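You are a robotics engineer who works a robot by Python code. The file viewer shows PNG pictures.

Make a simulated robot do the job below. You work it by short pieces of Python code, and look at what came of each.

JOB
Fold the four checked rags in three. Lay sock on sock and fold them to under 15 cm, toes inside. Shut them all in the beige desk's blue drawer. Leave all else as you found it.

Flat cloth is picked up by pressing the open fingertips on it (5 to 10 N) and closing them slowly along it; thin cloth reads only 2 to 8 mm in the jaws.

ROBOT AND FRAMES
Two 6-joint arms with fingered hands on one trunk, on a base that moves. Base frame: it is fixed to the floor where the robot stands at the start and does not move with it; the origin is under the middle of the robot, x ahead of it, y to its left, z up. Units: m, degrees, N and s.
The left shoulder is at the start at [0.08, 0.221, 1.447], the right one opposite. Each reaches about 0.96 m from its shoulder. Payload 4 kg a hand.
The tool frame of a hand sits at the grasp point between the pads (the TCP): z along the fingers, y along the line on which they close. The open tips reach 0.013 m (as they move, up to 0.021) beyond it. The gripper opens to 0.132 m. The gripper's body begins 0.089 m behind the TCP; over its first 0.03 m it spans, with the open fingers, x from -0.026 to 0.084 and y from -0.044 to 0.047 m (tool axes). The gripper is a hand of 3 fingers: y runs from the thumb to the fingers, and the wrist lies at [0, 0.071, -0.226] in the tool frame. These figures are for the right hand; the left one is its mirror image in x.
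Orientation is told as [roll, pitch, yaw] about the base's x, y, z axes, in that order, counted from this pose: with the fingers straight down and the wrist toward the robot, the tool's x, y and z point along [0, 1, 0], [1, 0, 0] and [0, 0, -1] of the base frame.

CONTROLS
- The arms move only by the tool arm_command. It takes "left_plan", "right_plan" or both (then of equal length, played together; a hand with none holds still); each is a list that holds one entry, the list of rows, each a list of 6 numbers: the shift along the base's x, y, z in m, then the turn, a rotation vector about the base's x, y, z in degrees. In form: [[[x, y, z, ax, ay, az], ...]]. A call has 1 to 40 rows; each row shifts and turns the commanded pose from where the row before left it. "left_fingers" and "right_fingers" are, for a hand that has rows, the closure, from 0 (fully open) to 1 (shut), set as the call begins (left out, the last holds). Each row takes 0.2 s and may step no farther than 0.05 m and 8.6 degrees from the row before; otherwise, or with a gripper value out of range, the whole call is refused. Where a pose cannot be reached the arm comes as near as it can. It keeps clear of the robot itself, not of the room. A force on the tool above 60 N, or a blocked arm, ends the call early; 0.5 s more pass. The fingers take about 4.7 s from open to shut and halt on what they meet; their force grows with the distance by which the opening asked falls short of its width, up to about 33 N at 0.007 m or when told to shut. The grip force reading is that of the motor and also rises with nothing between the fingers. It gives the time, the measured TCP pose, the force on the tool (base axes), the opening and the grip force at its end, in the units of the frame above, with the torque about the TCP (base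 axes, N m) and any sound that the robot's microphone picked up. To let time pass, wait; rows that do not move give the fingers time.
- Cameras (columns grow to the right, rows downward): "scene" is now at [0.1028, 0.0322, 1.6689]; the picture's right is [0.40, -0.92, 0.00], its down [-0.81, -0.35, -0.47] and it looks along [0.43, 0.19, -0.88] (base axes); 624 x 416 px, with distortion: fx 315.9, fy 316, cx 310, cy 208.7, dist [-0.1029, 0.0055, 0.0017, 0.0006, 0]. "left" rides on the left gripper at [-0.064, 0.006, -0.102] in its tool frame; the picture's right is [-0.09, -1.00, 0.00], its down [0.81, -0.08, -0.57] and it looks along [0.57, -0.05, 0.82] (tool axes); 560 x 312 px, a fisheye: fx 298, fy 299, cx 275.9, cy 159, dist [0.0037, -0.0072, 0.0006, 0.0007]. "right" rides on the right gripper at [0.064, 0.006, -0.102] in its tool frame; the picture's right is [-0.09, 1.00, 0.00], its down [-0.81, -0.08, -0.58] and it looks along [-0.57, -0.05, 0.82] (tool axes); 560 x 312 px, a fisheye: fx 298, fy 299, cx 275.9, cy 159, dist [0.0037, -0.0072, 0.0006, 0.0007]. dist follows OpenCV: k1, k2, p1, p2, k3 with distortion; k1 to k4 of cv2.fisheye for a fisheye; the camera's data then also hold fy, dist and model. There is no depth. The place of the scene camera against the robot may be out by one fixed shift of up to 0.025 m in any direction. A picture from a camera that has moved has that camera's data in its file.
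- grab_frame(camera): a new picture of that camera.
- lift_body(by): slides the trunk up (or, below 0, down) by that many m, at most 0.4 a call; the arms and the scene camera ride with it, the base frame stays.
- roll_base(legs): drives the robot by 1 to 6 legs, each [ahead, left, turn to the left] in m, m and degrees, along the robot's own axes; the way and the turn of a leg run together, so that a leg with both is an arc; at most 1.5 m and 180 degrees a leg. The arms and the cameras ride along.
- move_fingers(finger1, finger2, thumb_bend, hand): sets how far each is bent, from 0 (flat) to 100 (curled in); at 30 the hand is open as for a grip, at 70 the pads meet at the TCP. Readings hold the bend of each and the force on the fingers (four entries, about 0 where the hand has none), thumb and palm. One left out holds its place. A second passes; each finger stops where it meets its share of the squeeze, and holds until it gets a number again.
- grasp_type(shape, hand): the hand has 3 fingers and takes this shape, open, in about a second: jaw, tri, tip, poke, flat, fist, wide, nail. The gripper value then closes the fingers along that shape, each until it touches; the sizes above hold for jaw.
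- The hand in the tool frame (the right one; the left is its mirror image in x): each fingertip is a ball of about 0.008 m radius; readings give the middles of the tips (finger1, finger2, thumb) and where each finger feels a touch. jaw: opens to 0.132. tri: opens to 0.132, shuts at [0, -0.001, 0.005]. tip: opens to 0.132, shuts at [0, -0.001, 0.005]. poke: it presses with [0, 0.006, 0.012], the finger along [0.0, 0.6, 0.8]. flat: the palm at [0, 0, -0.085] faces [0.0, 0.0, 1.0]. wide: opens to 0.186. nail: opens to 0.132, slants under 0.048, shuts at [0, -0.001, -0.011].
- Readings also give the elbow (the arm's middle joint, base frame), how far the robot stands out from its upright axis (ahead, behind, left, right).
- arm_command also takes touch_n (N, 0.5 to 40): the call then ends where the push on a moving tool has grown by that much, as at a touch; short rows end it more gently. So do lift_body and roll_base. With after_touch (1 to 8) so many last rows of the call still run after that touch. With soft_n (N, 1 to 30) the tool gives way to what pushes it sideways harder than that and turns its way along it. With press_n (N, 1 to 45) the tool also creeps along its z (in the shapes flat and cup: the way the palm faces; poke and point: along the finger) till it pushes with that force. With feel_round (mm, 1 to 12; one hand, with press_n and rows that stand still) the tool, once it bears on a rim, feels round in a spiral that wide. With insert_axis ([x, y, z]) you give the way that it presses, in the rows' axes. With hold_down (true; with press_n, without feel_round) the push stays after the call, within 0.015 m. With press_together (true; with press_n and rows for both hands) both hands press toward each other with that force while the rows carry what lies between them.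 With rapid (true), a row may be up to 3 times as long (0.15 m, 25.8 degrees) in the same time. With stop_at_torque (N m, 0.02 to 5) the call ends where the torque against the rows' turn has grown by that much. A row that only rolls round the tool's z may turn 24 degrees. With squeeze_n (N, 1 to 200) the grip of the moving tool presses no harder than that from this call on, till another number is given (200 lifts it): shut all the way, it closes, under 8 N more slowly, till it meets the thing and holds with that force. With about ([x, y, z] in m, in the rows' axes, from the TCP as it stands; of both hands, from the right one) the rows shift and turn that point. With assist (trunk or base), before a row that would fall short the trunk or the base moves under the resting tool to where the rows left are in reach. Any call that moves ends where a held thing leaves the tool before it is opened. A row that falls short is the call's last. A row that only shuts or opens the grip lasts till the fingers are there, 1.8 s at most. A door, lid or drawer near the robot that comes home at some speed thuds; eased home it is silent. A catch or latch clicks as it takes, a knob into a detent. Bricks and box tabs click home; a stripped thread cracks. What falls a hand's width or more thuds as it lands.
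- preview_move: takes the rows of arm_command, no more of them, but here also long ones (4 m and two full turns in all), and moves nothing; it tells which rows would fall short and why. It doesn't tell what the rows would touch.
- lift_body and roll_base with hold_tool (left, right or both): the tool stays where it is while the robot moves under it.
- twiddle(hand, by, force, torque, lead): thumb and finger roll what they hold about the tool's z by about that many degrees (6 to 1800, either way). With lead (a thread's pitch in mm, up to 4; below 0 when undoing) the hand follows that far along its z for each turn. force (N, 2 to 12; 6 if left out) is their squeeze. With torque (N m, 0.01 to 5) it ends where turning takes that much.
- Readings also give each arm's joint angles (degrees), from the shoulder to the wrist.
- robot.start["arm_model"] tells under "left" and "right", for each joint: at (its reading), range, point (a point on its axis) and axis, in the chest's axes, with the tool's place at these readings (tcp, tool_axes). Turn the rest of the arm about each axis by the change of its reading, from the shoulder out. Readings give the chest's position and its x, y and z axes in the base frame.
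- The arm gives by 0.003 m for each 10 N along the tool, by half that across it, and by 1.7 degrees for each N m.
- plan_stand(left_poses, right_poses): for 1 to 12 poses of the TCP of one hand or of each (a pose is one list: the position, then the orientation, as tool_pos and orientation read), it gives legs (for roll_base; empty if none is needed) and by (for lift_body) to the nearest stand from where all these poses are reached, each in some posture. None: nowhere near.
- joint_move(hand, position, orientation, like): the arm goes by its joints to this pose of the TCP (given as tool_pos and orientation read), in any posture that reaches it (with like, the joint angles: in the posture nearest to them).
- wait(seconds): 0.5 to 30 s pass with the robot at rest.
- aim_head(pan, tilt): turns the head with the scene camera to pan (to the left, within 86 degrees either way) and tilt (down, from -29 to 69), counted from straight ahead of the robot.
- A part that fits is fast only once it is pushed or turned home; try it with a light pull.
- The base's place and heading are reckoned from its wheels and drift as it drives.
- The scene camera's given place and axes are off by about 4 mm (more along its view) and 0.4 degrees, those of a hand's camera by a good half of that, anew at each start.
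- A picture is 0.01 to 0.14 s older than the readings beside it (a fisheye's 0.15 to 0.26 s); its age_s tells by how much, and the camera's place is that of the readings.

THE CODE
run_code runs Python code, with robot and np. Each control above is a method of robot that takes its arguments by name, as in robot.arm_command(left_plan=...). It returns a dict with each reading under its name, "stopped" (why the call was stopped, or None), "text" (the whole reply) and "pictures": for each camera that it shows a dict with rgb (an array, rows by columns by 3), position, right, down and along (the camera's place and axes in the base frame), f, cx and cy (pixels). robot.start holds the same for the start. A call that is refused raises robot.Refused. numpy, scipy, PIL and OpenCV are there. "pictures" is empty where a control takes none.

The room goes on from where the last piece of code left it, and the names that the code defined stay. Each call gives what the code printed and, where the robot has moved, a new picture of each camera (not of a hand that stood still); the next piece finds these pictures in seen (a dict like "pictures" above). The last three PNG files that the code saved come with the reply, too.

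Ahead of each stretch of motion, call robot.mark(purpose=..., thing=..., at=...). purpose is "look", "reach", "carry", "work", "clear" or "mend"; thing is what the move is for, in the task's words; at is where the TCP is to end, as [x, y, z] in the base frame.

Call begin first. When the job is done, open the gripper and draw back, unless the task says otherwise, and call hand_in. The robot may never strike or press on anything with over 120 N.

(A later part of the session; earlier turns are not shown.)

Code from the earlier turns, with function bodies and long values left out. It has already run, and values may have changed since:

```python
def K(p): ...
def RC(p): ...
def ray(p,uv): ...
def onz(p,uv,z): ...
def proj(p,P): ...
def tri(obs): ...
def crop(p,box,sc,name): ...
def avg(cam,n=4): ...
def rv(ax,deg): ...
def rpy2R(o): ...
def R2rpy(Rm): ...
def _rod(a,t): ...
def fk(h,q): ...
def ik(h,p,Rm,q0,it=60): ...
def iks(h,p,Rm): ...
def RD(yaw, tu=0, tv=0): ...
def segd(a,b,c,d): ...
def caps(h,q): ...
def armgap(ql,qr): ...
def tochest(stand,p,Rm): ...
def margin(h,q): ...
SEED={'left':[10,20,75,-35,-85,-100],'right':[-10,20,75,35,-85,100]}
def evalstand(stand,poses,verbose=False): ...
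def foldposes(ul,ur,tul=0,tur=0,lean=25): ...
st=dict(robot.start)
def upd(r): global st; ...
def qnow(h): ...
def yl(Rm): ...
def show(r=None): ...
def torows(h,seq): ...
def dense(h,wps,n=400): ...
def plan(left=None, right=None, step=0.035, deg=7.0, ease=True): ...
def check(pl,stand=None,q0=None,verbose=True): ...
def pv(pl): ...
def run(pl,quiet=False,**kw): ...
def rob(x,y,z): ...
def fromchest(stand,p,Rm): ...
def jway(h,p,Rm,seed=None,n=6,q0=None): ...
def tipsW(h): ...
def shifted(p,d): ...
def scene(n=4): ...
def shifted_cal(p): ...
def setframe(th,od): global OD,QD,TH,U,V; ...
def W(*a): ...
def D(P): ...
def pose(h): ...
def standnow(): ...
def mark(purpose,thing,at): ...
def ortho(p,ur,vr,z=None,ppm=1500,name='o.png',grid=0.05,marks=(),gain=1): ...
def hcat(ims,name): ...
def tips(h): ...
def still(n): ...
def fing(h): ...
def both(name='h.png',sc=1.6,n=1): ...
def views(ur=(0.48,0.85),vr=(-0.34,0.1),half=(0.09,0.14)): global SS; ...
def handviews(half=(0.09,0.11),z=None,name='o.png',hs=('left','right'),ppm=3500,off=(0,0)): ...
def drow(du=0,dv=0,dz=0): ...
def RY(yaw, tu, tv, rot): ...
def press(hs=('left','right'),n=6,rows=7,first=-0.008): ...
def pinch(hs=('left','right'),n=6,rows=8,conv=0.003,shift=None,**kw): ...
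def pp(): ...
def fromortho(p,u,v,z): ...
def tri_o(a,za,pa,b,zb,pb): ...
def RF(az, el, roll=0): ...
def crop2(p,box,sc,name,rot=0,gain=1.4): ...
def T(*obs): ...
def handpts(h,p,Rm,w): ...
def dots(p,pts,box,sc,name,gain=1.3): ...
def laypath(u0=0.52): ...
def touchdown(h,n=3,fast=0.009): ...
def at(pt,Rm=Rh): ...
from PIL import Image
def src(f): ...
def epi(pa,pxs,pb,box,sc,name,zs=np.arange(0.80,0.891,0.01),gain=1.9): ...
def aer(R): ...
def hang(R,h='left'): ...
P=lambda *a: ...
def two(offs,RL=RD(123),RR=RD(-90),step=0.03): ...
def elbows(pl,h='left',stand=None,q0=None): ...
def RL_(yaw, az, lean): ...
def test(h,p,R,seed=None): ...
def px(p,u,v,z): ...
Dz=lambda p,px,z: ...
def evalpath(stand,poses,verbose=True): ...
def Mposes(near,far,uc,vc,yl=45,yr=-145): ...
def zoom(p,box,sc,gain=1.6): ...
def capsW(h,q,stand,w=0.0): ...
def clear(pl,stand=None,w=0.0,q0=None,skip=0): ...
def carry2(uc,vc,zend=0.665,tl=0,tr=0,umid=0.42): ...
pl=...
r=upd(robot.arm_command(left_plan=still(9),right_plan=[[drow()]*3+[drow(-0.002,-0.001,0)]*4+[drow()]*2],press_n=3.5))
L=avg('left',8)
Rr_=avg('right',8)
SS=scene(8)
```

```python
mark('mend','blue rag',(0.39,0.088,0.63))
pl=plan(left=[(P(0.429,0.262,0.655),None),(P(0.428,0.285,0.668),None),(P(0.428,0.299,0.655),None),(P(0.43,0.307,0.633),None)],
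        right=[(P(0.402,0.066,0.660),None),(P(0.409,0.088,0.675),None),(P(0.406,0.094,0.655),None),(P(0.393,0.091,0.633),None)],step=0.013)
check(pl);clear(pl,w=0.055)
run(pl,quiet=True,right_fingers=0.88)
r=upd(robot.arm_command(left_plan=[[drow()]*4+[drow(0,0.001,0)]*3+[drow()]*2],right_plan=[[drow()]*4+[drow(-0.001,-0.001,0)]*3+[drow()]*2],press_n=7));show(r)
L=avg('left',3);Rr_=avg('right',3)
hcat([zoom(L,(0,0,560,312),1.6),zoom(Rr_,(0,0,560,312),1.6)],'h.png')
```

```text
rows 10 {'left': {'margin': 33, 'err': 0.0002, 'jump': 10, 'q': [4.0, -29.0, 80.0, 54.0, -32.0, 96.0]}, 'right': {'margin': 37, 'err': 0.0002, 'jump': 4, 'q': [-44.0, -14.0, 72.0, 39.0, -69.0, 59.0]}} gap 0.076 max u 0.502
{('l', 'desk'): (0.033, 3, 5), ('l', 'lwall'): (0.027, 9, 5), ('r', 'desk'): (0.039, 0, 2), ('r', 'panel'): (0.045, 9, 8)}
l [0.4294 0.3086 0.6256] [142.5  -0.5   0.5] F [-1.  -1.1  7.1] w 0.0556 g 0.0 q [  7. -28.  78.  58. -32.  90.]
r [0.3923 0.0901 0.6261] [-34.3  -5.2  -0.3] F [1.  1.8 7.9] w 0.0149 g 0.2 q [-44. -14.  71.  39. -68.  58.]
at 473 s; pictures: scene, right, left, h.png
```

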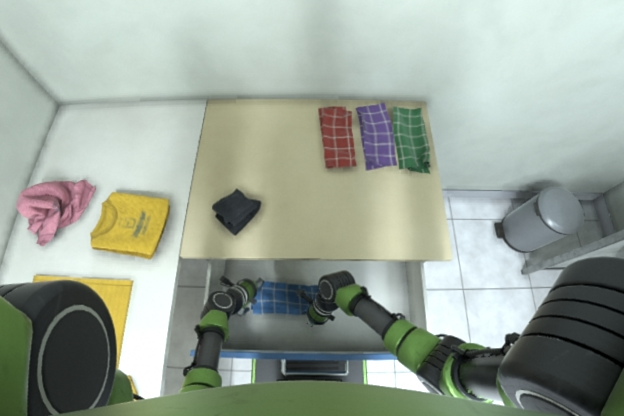

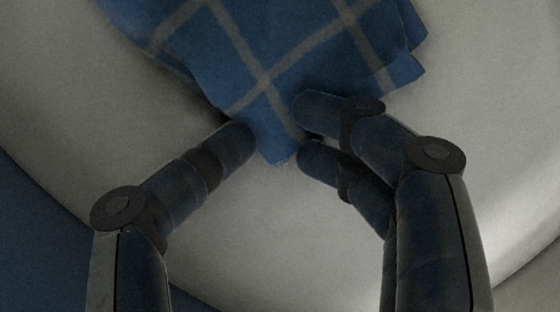

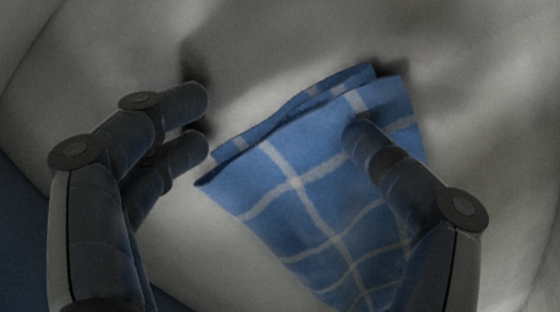

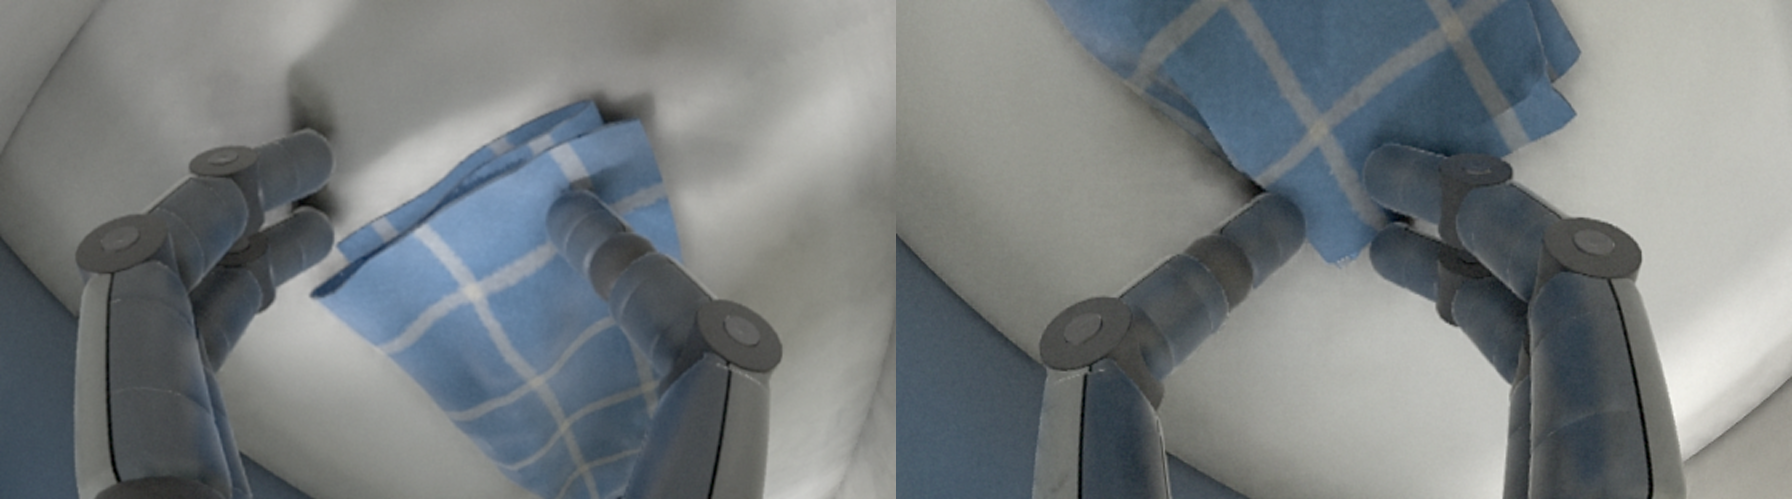

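```python
mark('clear','blue rag',(0.41,0.09,0.73))
a=pose('left')[0];b=pose('right')[0]
pl=plan(left=[(a+[0,0,0.02],None),(P(0.42,0.29,0.73),None)],right=[(b+[0,0,0.02],None),(P(0.405,0.09,0.73),None)],step=0.025)
check(pl);clear(pl,w=0.055)
run(pl,right_fingers=0.58)
L=avg('left',4);Rr_=avg('right',4)
hcat([zoom(L,(0,0,560,312),1.6),zoom(Rr_,(0,0,560,312),1.6)],'h.png')
def toolpt(h,c,px,x):
    p,Rm=pose(h);A=Dz(c,px,0.5);B=D(c['position']);a=Rm.T@(A-p);b=Rm.T@(B-p);t=(x-b[0])/(a[0]-b[0]);return (b+t*(a-b)).round(3)
print(pose('right'))
```

```text
rows 6 {'left': {'margin': 27, 'err': 0.0001, 'jump': 7, 'q': [-5.0, -39.0, 104.0, 38.0, -35.0, 122.0]}, 'right': {'margin': 31, 'err': 0.0002, 'jump': 6, 'q': [-42.0, -21.0, 96.0, 36.0, -84.0, 68.0]}} gap 0.086 max u 0.499
{('l', 'desk'): (0.031, 5, 8), ('l', 'lwall'): (0.024, 0, 5), ('r', 'desk'): (0.04, 5, 6), ('r', 'panel'): (0.045, 0, 8)}
l [0.4198 0.2913 0.7278] [142.6  -0.1   0.1] F [ 0.1  0.1 -0.7] w 0.0563 g 0.1 q [ -6. -39. 104.  36. -35. 124.]
r [0.4032 0.0878 0.7279] [-34.2  -5.   -0.1] F [-0.4 -0.4 -0.3] w 0.0556 g 0.1 q [-42. -21.  96.  36. -84.  68.]
(array([0.4032, 0.0878, 0.7279]), array([[ 0.5598,  0.824 ,  0.0875],
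       [ 0.8271, -0.5621,  0.0016],
       [ 0.0505,  0.0715, -0.9962]]))
at 474 s; pictures: scene, right, left, h.png
```

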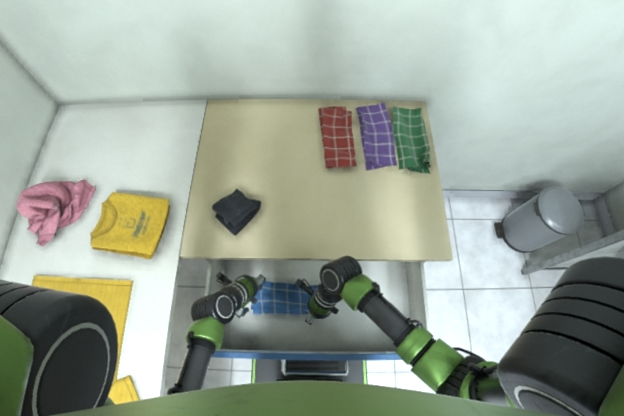

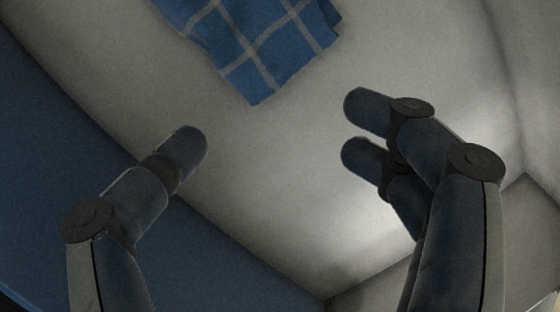

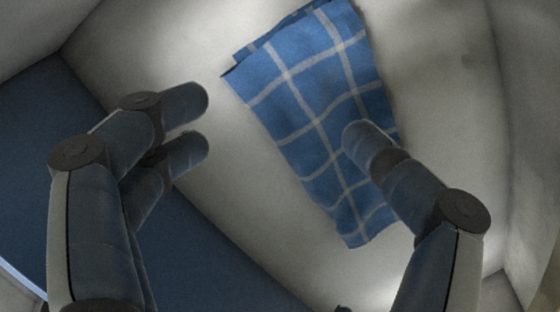

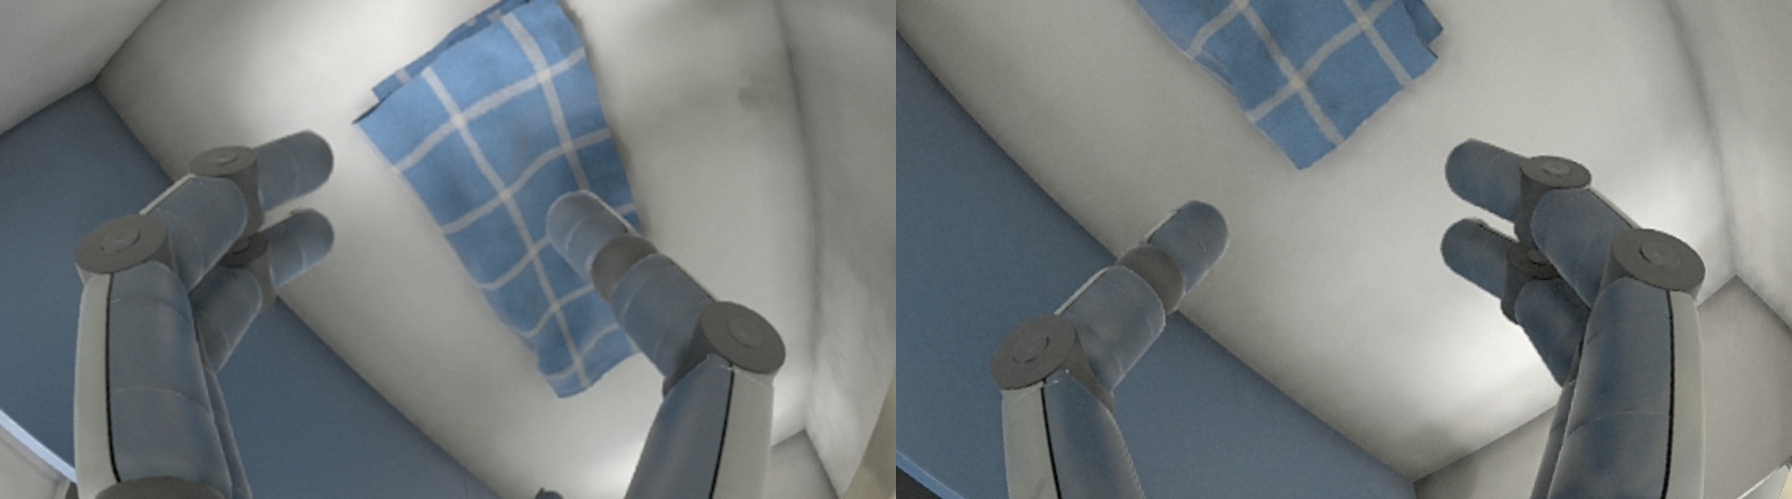

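```python
print('thumb knuckle',toolpt('right',Rr_,(86,220),0.010),'finger knuckle',toolpt('right',Rr_,(476,161),0.022))
SS=scene(6);ortho(SS,(0.5,1.1),(-0.32,0.48),z=0.803,ppm=1700,name='s.png',gain=1.2)
res=[]
for su in (0.12,0.16,0.20):
  for sv in (0.02,0.06,0.09,0.12):
    for hd in (0,):
      for vv in (0.02,0.08):
        s=(su,sv,hd,1.447)
        ps=Mposes((0.575,vv),(0.735,vv),0.345,0.183,50,-125)
        ps[3]=tuple((x[0]-0.05,x[1],x[2]) if isinstance(x,tuple) else x for x in ps[3])
        e=evalpath(s,ps,False)
        q,err=ik('right',*tochest(s,P(0.85,0.02,0.82),RD(-125)),SEED['right'],it=80)
        print(su,sv,vv,e,'drag',round(err,4),q.round())
```

```text
thumb knuckle [ 0.01  -0.058 -0.049] finger knuckle [ 0.022  0.053 -0.05 ]
0.12 0.02 0.02 (-1, np.float64(0.137), np.float64(0.049)) drag 0.0333 [-15.  56.   2.  43. -33. 110.]
0.12 0.02 0.08 (9, np.float64(0.137), np.float64(0.052)) drag 0.0333 [-15.  56.   2.  43. -33. 110.]
0.12 0.06 0.02 (-1, np.float64(0.176), np.float64(0.043)) drag 0.0247 [-12.  56.   2.  45. -35. 105.]
0.12 0.06 0.08 (-1, np.float64(0.176), np.float64(0.051)) drag 0.0247 [-12.  56.   2.  45. -35. 105.]
0.12 0.09 0.02 (-1, np.float64(0.221), np.float64(0.041)) drag 0.0198 [ -9.  56.   2.  47. -37. 102.]
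0.12 0.09 0.08 (-1, np.float64(0.221), np.float64(0.047)) drag 0.0198 [ -9.  56.   2.  47. -37. 102.]
0.12 0.12 0.02 (-1, np.float64(0.22), np.float64(0.039)) drag 0.0158 [ -6.  56.   2.  48. -39.  98.]
0.12 0.12 0.08 (-1, np.float64(0.221), np.float64(0.043)) drag 0.0158 [ -6.  56.   2.  48. -39.  98.]
0.16 0.02 0.02 (11, np.float64(0.095), np.float64(0.052)) drag 0.0002 [-16.  44.  24.  37. -42. 119.]
0.16 0.02 0.08 (6, np.float64(0.095), np.float64(0.041)) drag 0.0002 [-16.  44.  24.  37. -42. 119.]
0.16 0.06 0.02 (14, np.float64(0.137), np.float64(0.052)) drag 0.0001 [-12.  40.  33.  36. -47. 118.]
0.16 0.06 0.08 (10, np.float64(0.137), np.float64(0.052)) drag 0.0001 [-12.  40.  33.  36. -47. 118.]
0.16 0.09 0.02 (14, np.float64(0.224), np.float64(0.052)) drag 0.0001 [ -9.  38.  37.  37. -50. 117.]
0.16 0.09 0.08 (12, np.float64(0.224), np.float64(0.052)) drag 0.0001 [ -9.  38.  37.  37. -50. 117.]
0.16 0.12 0.02 (-1, np.float64(0.23), np.float64(0.05)) drag 0.0 [ -6.  36.  39.  37. -53. 114.]
0.16 0.12 0.08 (11, np.float64(0.23), np.float64(0.052)) drag 0.0 [ -6.  36.  39.  37. -53. 114.]
0.2 0.02 0.02 (9, np.float64(0.034), np.float64(0.052)) drag 0.0 [-17.  31.  48.  31. -50. 128.]
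0.2 0.02 0.08 (5, np.float64(0.034), np.float64(0.042)) drag 0.0 [-17.  31.  48.  31. -50. 128.]
0.2 0.06 0.02 (13, np.float64(0.043), np.float64(0.052)) drag 0.0001 [-13.  29.  52.  32. -54. 125.]
0.2 0.06 0.08 (8, np.float64(0.043), np.float64(0.052)) drag 0.0001 [-13.  29.  52.  32. -54. 125.]
0.2 0.09 0.02 (15, np.float64(0.228), np.float64(0.052)) drag 0.0001 [-10.  27.  55.  33. -56. 122.]
0.2 0.09 0.08 (11, np.float64(0.228), np.float64(0.052)) drag 0.0001 [-10.  27.  55.  33. -56. 122.]
0.2 0.12 0.02 (-1, np.float64(0.241), np.float64(0.052)) drag 0.0 [ -7.  26.  56.  34. -58. 120.]
0.2 0.12 0.08 (-1, np.float64(0.241), np.float64(0.052)) drag 0.0 [ -7.  26.  56.  34. -58. 120.]
at 474 s; pictures: s.png
```

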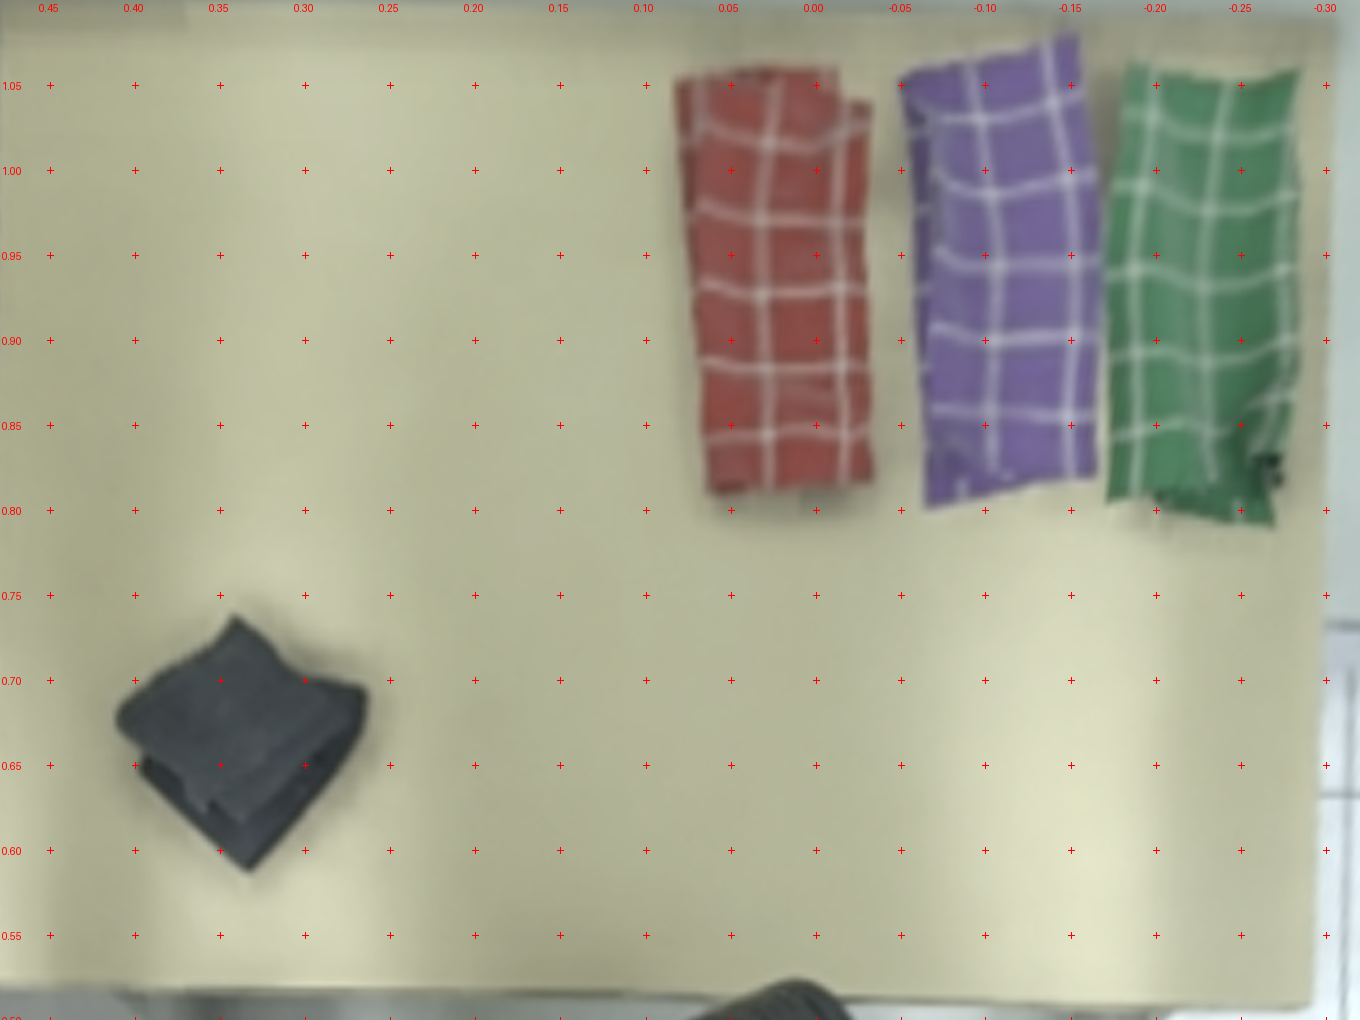

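```python
def Mp2(near,far,uc,vc,yl,yr,umid=0.40,lv=0):
    near=np.array(near);far=np.array(far);d=far-near;L=np.linalg.norm(d);a0=np.degrees(np.arctan2(d[1],d[0]));c0=(near+far)/2;out=[]
    for t,u,z in [(0,c0[0],0.82),(0.2,c0[0]-0.045,0.88),(0.62,0.50,0.87),(0.97,umid,0.81),(1,(umid+uc)/2,0.73),(1,uc,0.627)]:
        a=a0+(90-a0)*t;c=np.array([u,c0[1]+(vc-c0[1])*t]);e=np.array([np.cos(np.radians(a)),np.sin(np.radians(a))])*L/2
        out.append(((*(c+e),z),RL_(yl+a-a0,a,lv),(*(c-e),z),RL_(yr+a-a0,a,-lv)))
    return out
s0=standnow()
for vv in (0.03,0.08,0.12):
  for yl_,yr_,lv in [(40,-125,0),(45,-125,0),(-50,-125,5),(-45,-130,5),(-50,-125,0),(-55,-125,7)]:
    print(vv,yl_,yr_,lv,evalpath(s0,Mp2((0.565,vv),(0.73,vv),0.345,0.18,yl_,yr_,0.42,lv),False))
evalpath(s0,Mp2((0.565,0.1),(0.73,0.1),0.345,0.18,-50,-125,0.42,5))
evalpath((0.17,0.09,0,1.447),Mp2((0.565,0.03),(0.73,0.03),0.345,0.18,50,-125,0.42,0))
```

```text
0.03 40 -125 0 (0, np.float64(0.24), np.float64(0.057))
0.03 45 -125 0 (-1, np.float64(0.243), np.float64(0.057))
0.03 -50 -125 5 (-1, np.float64(0.234), np.float64(0.023))
0.03 -45 -130 5 (-1, np.float64(0.23), np.float64(0.03))
0.03 -50 -125 0 (-1, np.float64(0.245), np.float64(0.015))
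0.03 -55 -125 7 (-1, np.float64(0.231), np.float64(0.026))
0.08 40 -125 0 (0, np.float64(0.237), np.float64(0.057))
0.08 45 -125 0 (-1, np.float64(0.239), np.float64(0.057))
0.08 -50 -125 5 (-1, np.float64(0.233), np.float64(0.038))
0.08 -45 -130 5 (-1, np.float64(0.23), np.float64(0.044))
0.08 -50 -125 0 (-1, np.float64(0.245), np.float64(0.027))
0.08 -55 -125 7 (-1, np.float64(0.231), np.float64(0.038))
0.12 40 -125 0 (0, np.float64(0.233), np.float64(0.057))
0.12 45 -125 0 (-1, np.float64(0.235), np.float64(0.057))
0.12 -50 -125 5 (-1, np.float64(0.232), np.float64(0.045))
0.12 -45 -130 5 (-1, np.float64(0.23), np.float64(0.052))
0.12 -50 -125 0 (-1, np.float64(0.245), np.float64(0.018))
0.12 -55 -125 7 (-1, np.float64(0.23), np.float64(0.049))
    l m -1 q[-30, 50, 12, -11, -104, -20] el(0.35,0.07) | r m 22 q[-32, -17, 107, 17, -50, 149] el(0.02,-0.26) gap 0.044
    l m -1 q[-26, 25, 71, -2, -115, -9] el(0.25,0.14) | r m 26 q[-29, -22, 121, 28, -66, 131] el(-0.01,-0.27) gap 0.055
    l m -1 q[-14, -2, 105, 27, -115, 34] el(0.10,0.21) | r m 25 q[-27, -26, 122, 42, -87, 96] el(-0.04,-0.28) gap 0.083
    l m  0 q[-5, -26, 112, 34, -114, 48] el(-0.05,0.23) | r m 17 q[-34, -22, 109, 42, -97, 72] el(-0.01,-0.28) gap 0.045
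    l m 14 q[-5, -29, 99, 32, -100, 41] el(-0.07,0.23) | r m 29 q[-40, -22, 95, 42, -85, 65] el(-0.00,-0.29) gap 0.045
    l m 31 q[-7, -25, 76, 33, -83, 32] el(-0.04,0.23) | r m 47 q[-47, -17, 71, 48, -67, 56] el(0.03,-0.27) gap 0.045
    l m 25 q[-23, 36, 40, 38, -90, 68] el(0.31,0.12) | r m 32 q[-21, -13, 105, 25, -60, 139] el(0.03,-0.24) gap 0.057
    l m 17 q[-19, 16, 81, 40, -98, 93] el(0.21,0.17) | r m 29 q[-21, -16, 118, 31, -76, 127] el(0.01,-0.25) gap 0.057
    l m 32 q[-10, -15, 115, 36, -81, 116] el(0.02,0.23) | r m 22 q[-28, -19, 118, 40, -93, 101] el(0.00,-0.26) gap 0.057
    l m 26 q[-2, -39, 119, 32, -52, 126] el(-0.13,0.23) | r m 16 q[-39, -14, 104, 39, -98, 80] el(0.04,-0.26) gap 0.057
    l m 25 q[-2, -40, 105, 40, -38, 115] el(-0.13,0.23) | r m 28 q[-45, -14, 90, 39, -86, 73] el(0.04,-0.26) gap 0.057
    l m 31 q[-3, -34, 81, 63, -26, 90] el(-0.10,0.23) | r m 47 q[-51, -9, 66, 44, -68, 65] el(0.06,-0.24) gap 0.056
at 474 s; pictures: none, as the robot has not moved
```

```python
mark('reach','red rag',(0.857,0.017,0.815))
s=standnow();d=rv([0,0,1],-s[2])@np.array([0.17-s[0],0.09-s[1],0])
r=upd(robot.roll_base(legs=[[float(d[0]),float(d[1]),0]]));show(r);print(standnow())
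a,Ra=pose('left');b,Rb=pose('right')
pl=plan(left=[(P(0.41,0.26,0.82),RD(135)),(P(0.50,0.25,0.89),RD(110)),(P(0.60,0.22,0.91),RD(80)),(P(0.66,0.19,0.91),RD(55))],
        right=[(P(0.41,0.05,0.82),RD(-45,-4)),(P(0.52,0.035,0.885),RD(-75)),(P(0.72,0.02,0.895),RD(-108)),(P(0.853,0.017,0.865),RD(-120))])
check(pl);clear(pl,w=0.055);r=pv(pl)
```

```text
l [0.3923 0.2591 0.7275] [142.6  -0.    0.1] F [0.3 0.3 0. ] w 0.0563 g 0.0 q [ -6. -39. 104.  36. -35. 124.]
r [0.3757 0.0559 0.7277] [-34.2  -5.   -0.1] F [ 0.1 -0.5  0.4] w 0.0556 g 0.0 q [-42. -21.  96.  36. -84.  68.]
(0.17088751334299884, 0.09113199760590904, -0.1880631189769938, 1.4472)
rows 18 {'left': {'margin': 0, 'err': 0.0203, 'jump': 8, 'q': [-8.0, 12.0, 92.0, 41.0, -115.0, 78.0]}, 'right': {'margin': 17, 'err': 0.0001, 'jump': 11, 'q': [-9.0, 33.0, 52.0, 34.0, -63.0, 119.0]}} gap 0.090 max u 0.927
{('l', 'panel'): (0.046, 0, 7), ('r', 'panel'): (0.032, 0, 8)}
left hand would fall short: row 17, 18 (row 17: joint 5 at its end (1 is at the shoulder); short by 0.007 m and 3.0 degrees; the last pose is in reach with the trunk moved by 0.05 m; with assist the robot looks for a place from which the rows are in reach)
left fingertips at the last pose, as now bent (base frame): [[0.563, 0.451, 0.905], [0.54, 0.458, 0.904], [0.534, 0.384, 0.906]]
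right fingertips at the last pose, as now bent (base frame): [[0.792, 0.292, 0.86], [0.768, 0.295, 0.86], [0.791, 0.366, 0.861]]
at 476 s; pictures: scene, right, left
```

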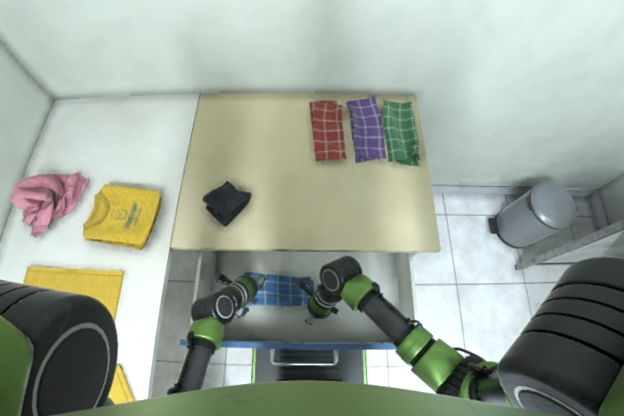

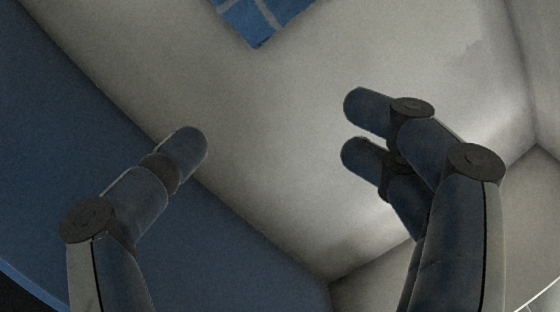

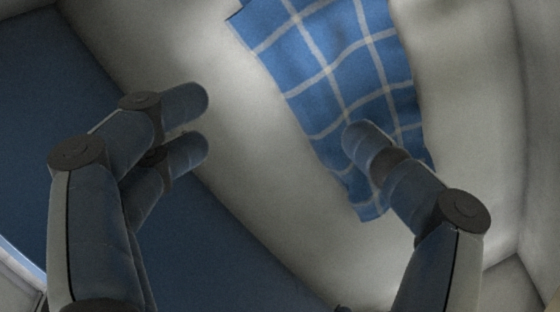

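```python
pl=plan(left=[(P(0.41,0.26,0.82),RD(135)),(P(0.50,0.25,0.88),RD(115)),(P(0.60,0.225,0.89),RD(90)),(P(0.66,0.20,0.885),RD(70))],
        right=[(P(0.41,0.05,0.82),RD(-45,-4)),(P(0.52,0.035,0.885),RD(-75)),(P(0.72,0.02,0.895),RD(-108)),(P(0.853,0.017,0.865),RD(-120))])
check(pl);clear(pl,w=0.055);r=pv(pl)
if 'every row' in r['text']:
    run(pl,left_fingers=0.57,right_fingers=0.57)
    handviews(half=(0.08,0.1),hs=('right',),ppm=4500,z=0.806)
    L=avg('left',6);Image.fromarray(zoom(L,(0,0,560,312),2.6,2.0)).save('h.png')
```

```text
rows 18 {'left': {'margin': 8, 'err': 0.0, 'jump': 7, 'q': [-6.0, 9.0, 92.0, 41.0, -107.0, 86.0]}, 'right': {'margin': 17, 'err': 0.0001, 'jump': 11, 'q': [-9.0, 33.0, 52.0, 34.0, -63.0, 119.0]}} gap 0.090 max u 0.927
{('l', 'panel'): (0.046, 0, 7), ('r', 'panel'): (0.032, 0, 8)}
every row is in reach
left fingertips at the last pose, as now bent (base frame): [[0.55, 0.464, 0.88], [0.526, 0.465, 0.879], [0.54, 0.392, 0.881]]
right fingertips at the last pose, as now bent (base frame): [[0.792, 0.292, 0.86], [0.768, 0.295, 0.86], [0.791, 0.366, 0.861]]
l [0.6607 0.199  0.8844] [70.   0.2 -0.1] F [ 0.2  0.5 -0.1] w 0.0565 g 0.0 q [  -6.    8.   93.   41. -108.   87.]
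r [0.8537 0.0164 0.8643] [-119.9    0.1   -0.2] F [-0.6 -0.3  0.6] w 0.0561 g 0.0 q [ -9.  33.  54.  34. -63. 119.]
at 481 s; pictures: scene, right, left, o.png, h.png
```

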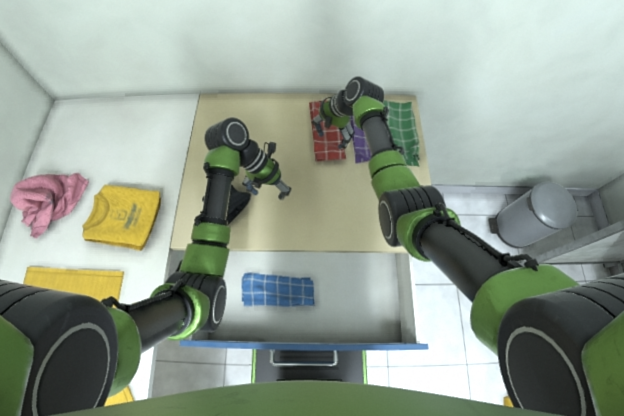

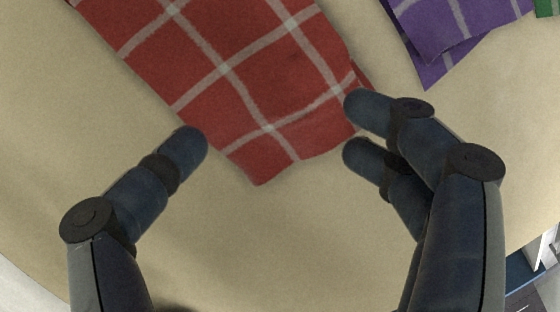

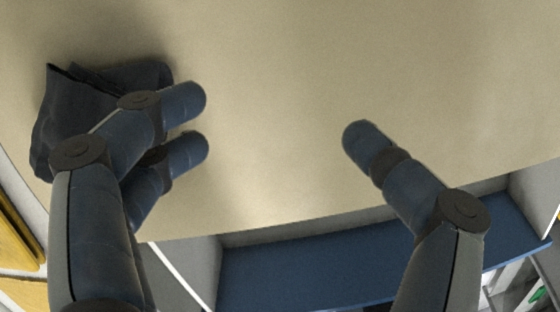

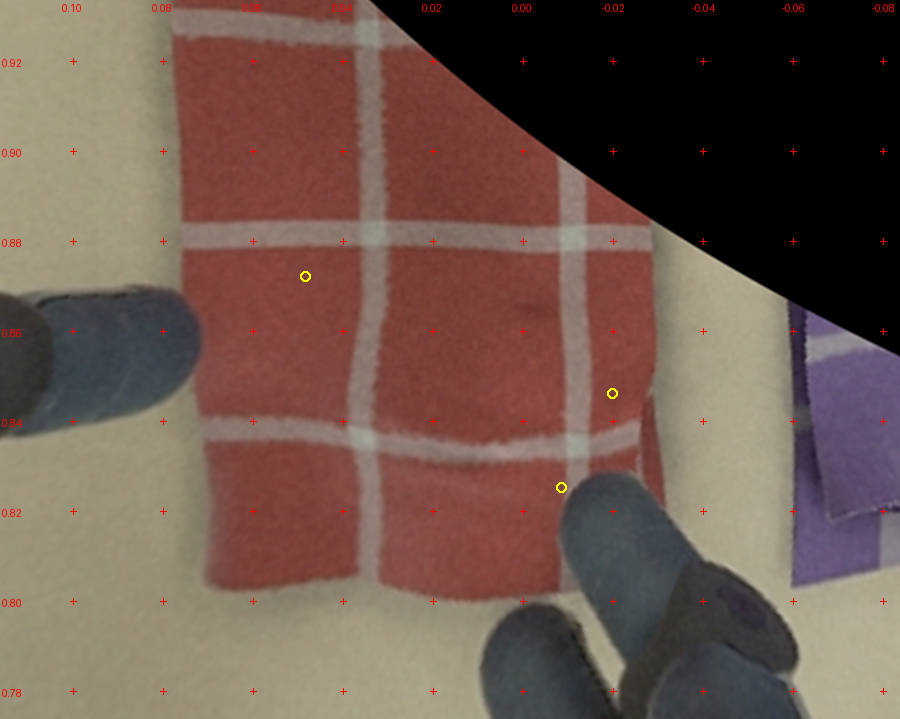

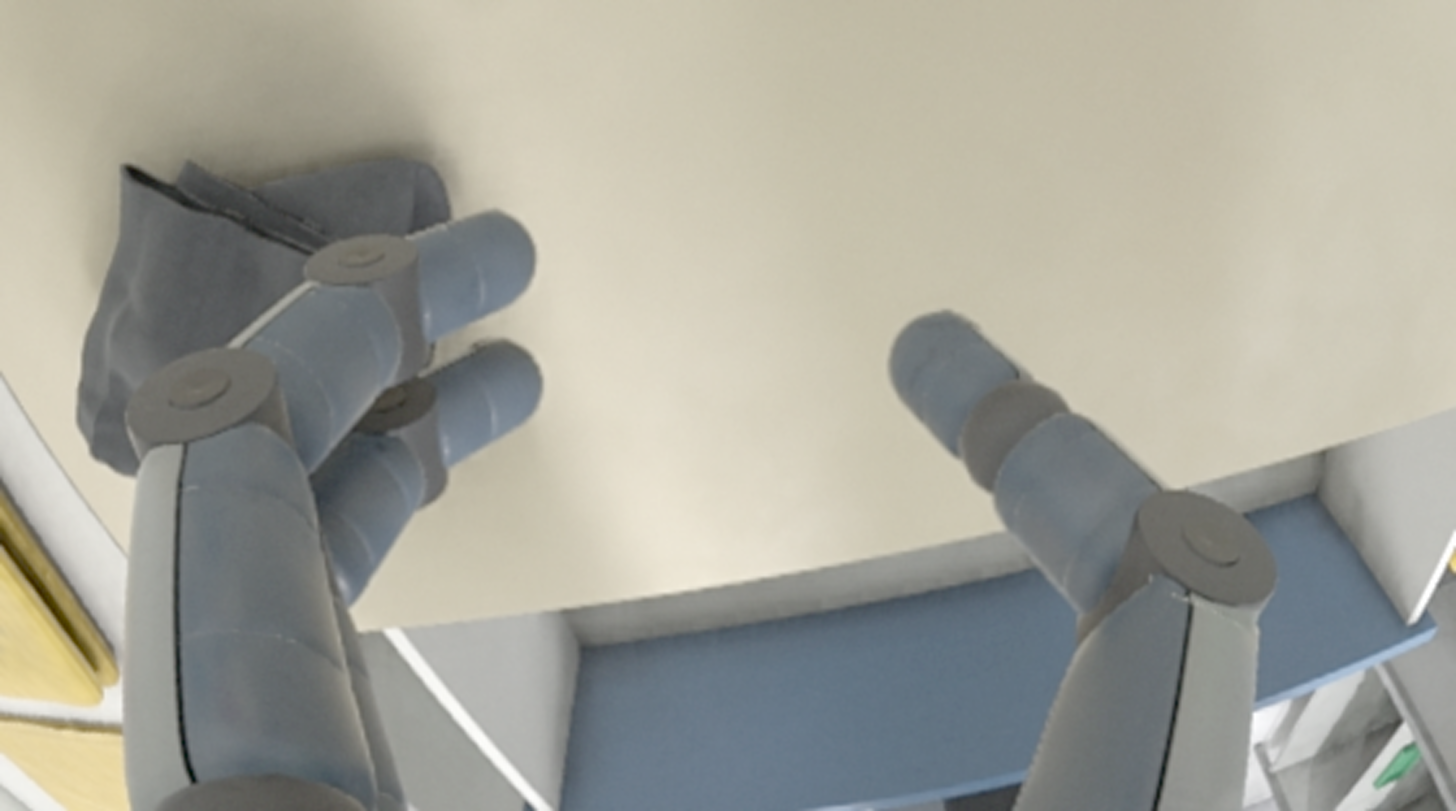

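```python
pl=plan(right=[(P(0.849,0.023,0.832),RD(-120))],step=0.02)
run(pl,quiet=True)
press(hs=('right',),n=9)
pinch(hs=('right',),n=9,rows=9,squeeze_n=12)
Rr_=avg('right',2);Image.fromarray(zoom(Rr_,(60,0,500,312),2.8)).save('h.png')
print(st['right_fingertips'])
```

```text
l [0.6602 0.1994 0.8851] [70.   0.1 -0. ] F [ 0.2  0.5 -0.2] w 0.0565 g 0.0 q [  -6.    8.   93.   41. -108.   87.]
r [0.8489 0.0237 0.8165] [-119.9   -0.2    0.5] F [-1.7 -0.2  8.3] w 0.0567 g 0.1 q [-10.  35.  41.  37. -54. 113.]
l [0.6601 0.1992 0.8851] [70.   0.1 -0. ] F [ 0.1  0.4 -0.3] w 0.0565 g 0.1 q [  -6.    8.   93.   41. -108.   87.]
r [0.8497 0.0238 0.8171] [-119.9   -0.5    0.3] F [-0.3 -0.1  8.9] w 0.0 g 11.8 q [-10.  35.  41.  37. -54. 113.]
[[0.0115, 0.0054, 0.0063], [-0.0127, 0.007, 0.0054], [-0.0004, -0.0131, 0.0043]]
at 489 s; pictures: scene, right, h.png
```

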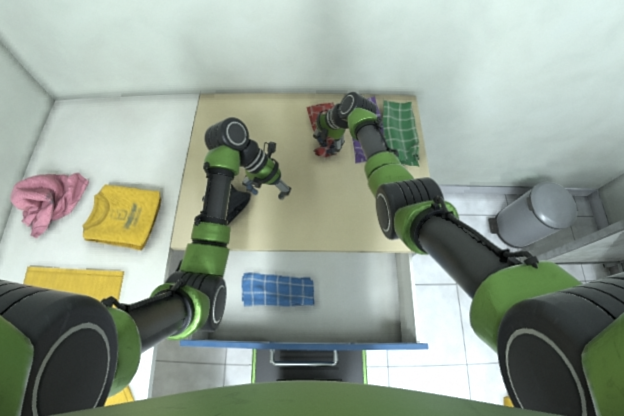

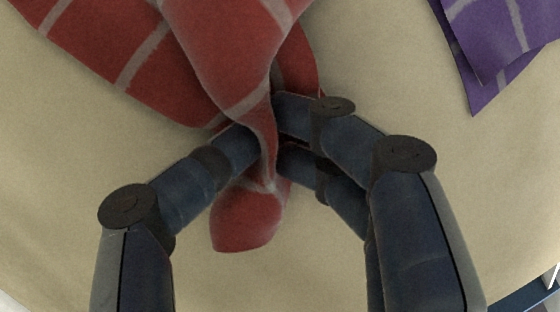

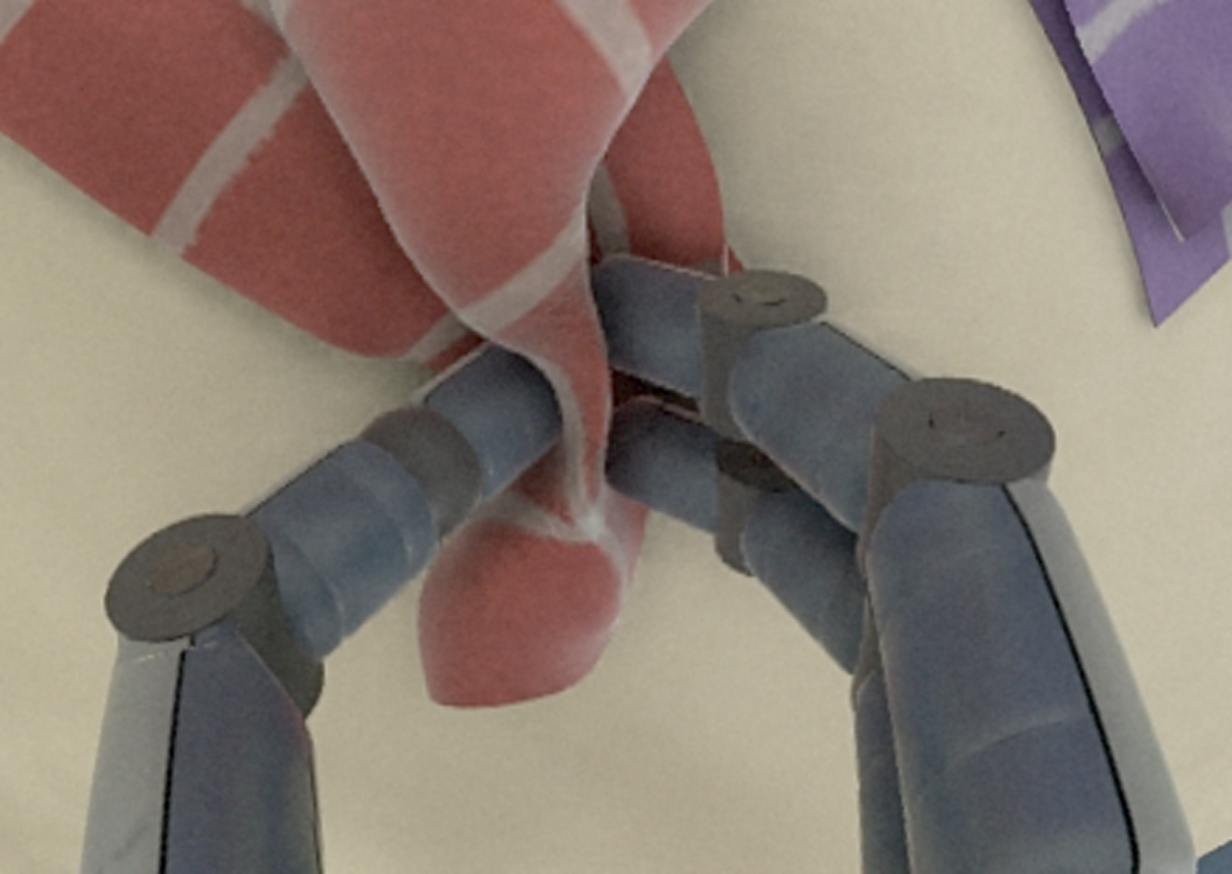

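```python
mark('carry','red rag',(0.562,0.028,0.824))
pl=plan(right=[(P(0.835,0.024,0.825),None),(P(0.70,0.026,0.826),None),(P(0.60,0.028,0.825),None),(P(0.562,0.028,0.823),None)],
        left=[(P(0.665,0.20,0.885),RD(70)),(P(0.70,0.19,0.885),RD(67)),(P(0.725,0.11,0.878),RD(60)),(P(0.728,0.035,0.865),RD(55))],step=0.028)
check(pl);r=pv(pl)
if 'every row' in r['text']:
    run(pl)
    SS=scene();ortho(SS,(0.48,0.85),(-0.12,0.2),z=0.803,ppm=2000,name='s.png')
    handviews(half=(0.09,0.1),hs=('left',),ppm=4500,z=0.806)
```

```text
rows 13 {'left': {'margin': 7, 'err': 0.0002, 'jump': 5, 'q': [-23.0, 30.0, 58.0, 39.0, -96.0, 79.0]}, 'right': {'margin': 39, 'err': 0.0001, 'jump': 10, 'q': [-20.0, -14.0, 106.0, 28.0, -62.0, 133.0]}} gap 0.065 max u 0.912
every row is in reach
left fingertips at the last pose, as now bent (base frame): [[0.683, 0.334, 0.859], [0.659, 0.339, 0.859], [0.653, 0.265, 0.861]]
right fingertips at the last pose, as now bent (base frame): [[0.52, 0.226, 0.813], [0.496, 0.228, 0.814], [0.511, 0.245, 0.815]]
l [0.7276 0.0353 0.8651] [54.9 -0.  -0. ] F [0.2 0.6 0. ] w 0.0565 g 0.1 q [-23.  30.  59.  39. -96.  80.]
r [0.5605 0.0274 0.8198] [-119.9   -0.2    0.2] F [ 0.5 -0.3  1.4] w 0.0 g 12.0 q [-20. -14. 106.  28. -62. 133.]
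at 493 s; pictures: scene, right, left, s.png, o.png
```

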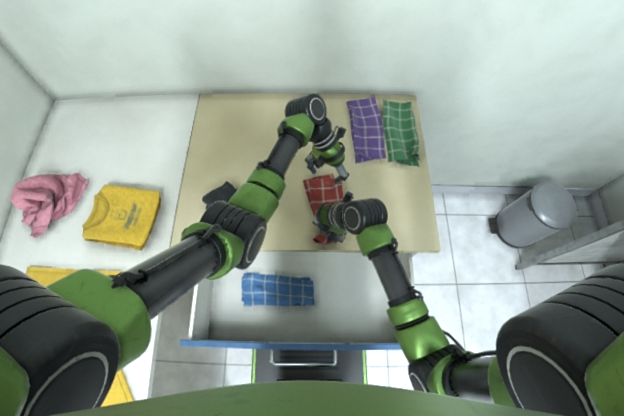

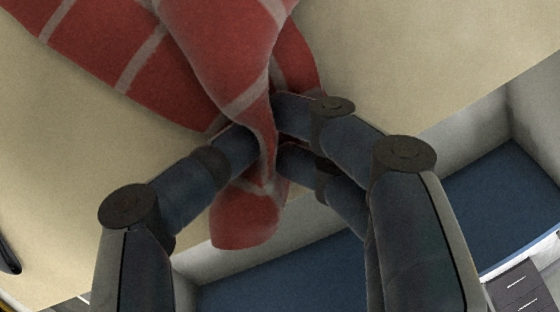

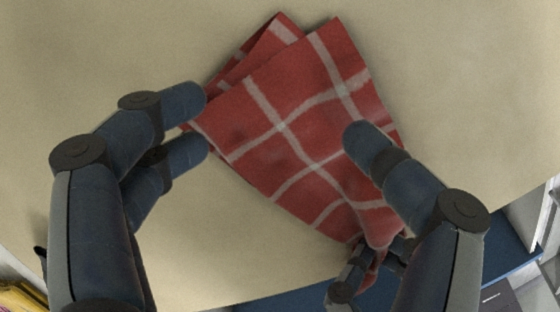

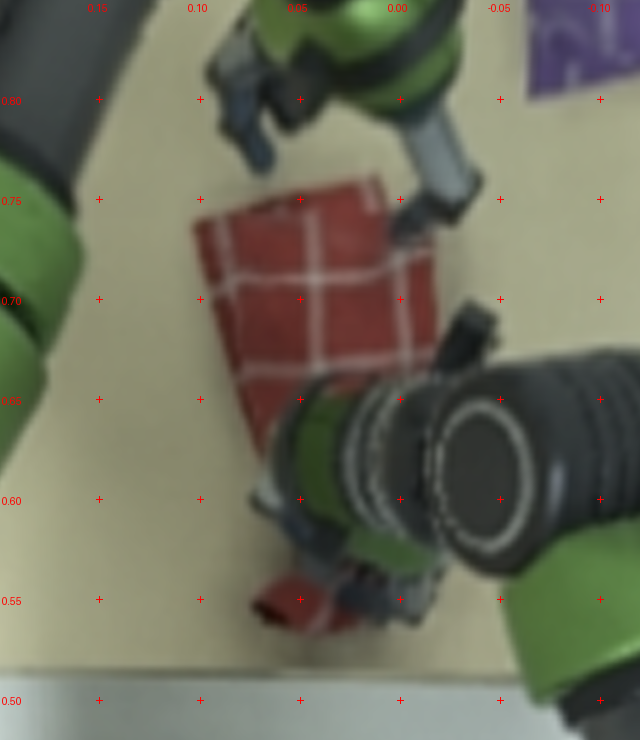

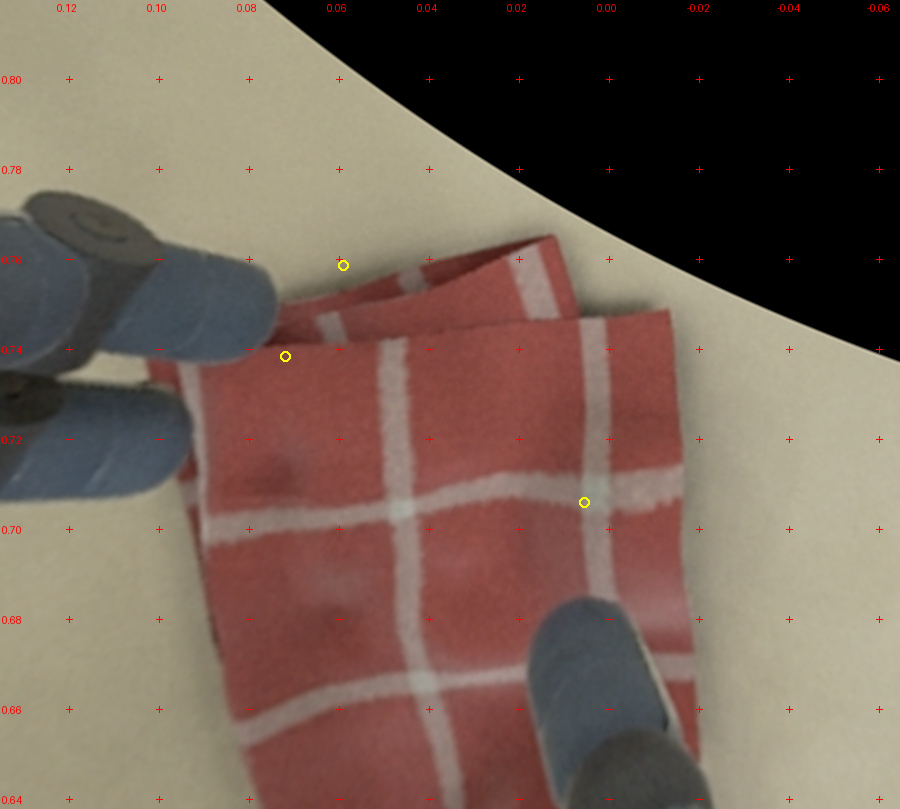

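```python
print(evalpath(standnow(),Mp2((0.5605,0.0274),(0.702,0.041),0.35,0.178,58,-120,0.42,0),True))
mark('reach','red rag',(0.702,0.041,0.816))
pl=plan(left=[(P(0.708,0.040,0.848),RD(57)),(P(0.702,0.041,0.832),RD(58))],step=0.018)
q,e,g=check(pl)
if g>0.02:
    run(pl,quiet=True)
    press(hs=('left',),n=9)
    pinch(hs=('left',),n=9,rows=9,squeeze_n=12)
    L=avg('left',2);Image.fromarray(zoom(L,(60,0,500,312),2.8)).save('h.png')
    print(st['left_fingertips'])
```

```text
l m 24 q[-23, 25, 58, 39, -90, 79] el(0.26,0.14) | r m 38 q[-20, -14, 105, 28, -62, 133] el(0.03,-0.24) gap 0.036
    l m 20 q[-20, 10, 90, 40, -94, 100] el(0.17,0.19) | r m 29 q[-22, -17, 118, 33, -78, 124] el(0.01,-0.25) gap 0.036
    l m 30 q[-13, -17, 117, 34, -77, 122] el(0.00,0.24) | r m 21 q[-29, -17, 116, 40, -93, 101] el(0.02,-0.26) gap 0.036
    l m 26 q[-9, -40, 119, 27, -47, 137] el(-0.13,0.25) | r m 17 q[-41, -13, 103, 39, -97, 81] el(0.04,-0.25) gap 0.036
    l m 25 q[-13, -40, 105, 32, -31, 133] el(-0.13,0.27) | r m 30 q[-46, -13, 89, 40, -85, 75] el(0.05,-0.26) gap 0.036
    l m 32 q[-23, -34, 80, 51, -12, 118] el(-0.09,0.29) | r m 47 q[-52, -8, 65, 44, -67, 66] el(0.07,-0.23) gap 0.036
(18, np.float64(0.232), np.float64(0.036))
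rows 4 {'left': {'margin': 19, 'err': 0.0001, 'jump': 2, 'q': [-23.0, 25.0, 60.0, 40.0, -92.0, 80.0]}} gap 0.039 max u 0.815
l [0.7027 0.0408 0.8164] [58.1 -0.4  0. ] F [-2.   1.2  9.6] w 0.0561 g 0.1 q [-23.  26.  57.  39. -89.  78.]
r [0.5602 0.0276 0.8199] [-119.9   -0.3    0.3] F [-0.1 -0.4  1.4] w 0.0 g 11.7 q [-20. -14. 105.  28. -62. 133.]
l [0.7031 0.0404 0.8161] [58.  -0.3  0.3] F [-0.5  0.5 10.3] w 0.0019 g 11.3 q [-23.  26.  57.  40. -89.  78.]
r [0.5603 0.0275 0.82  ] [-119.9   -0.3    0.3] F [ 1.1 -0.4  1.1] w 0.0 g 12.0 q [-20. -14. 105.  28. -62. 133.]
[[-0.0116, 0.0032, 0.0048], [0.0122, 0.0032, 0.0052], [0.0005, -0.015, 0.0034]]
at 503 s; pictures: scene, left, h.png
```

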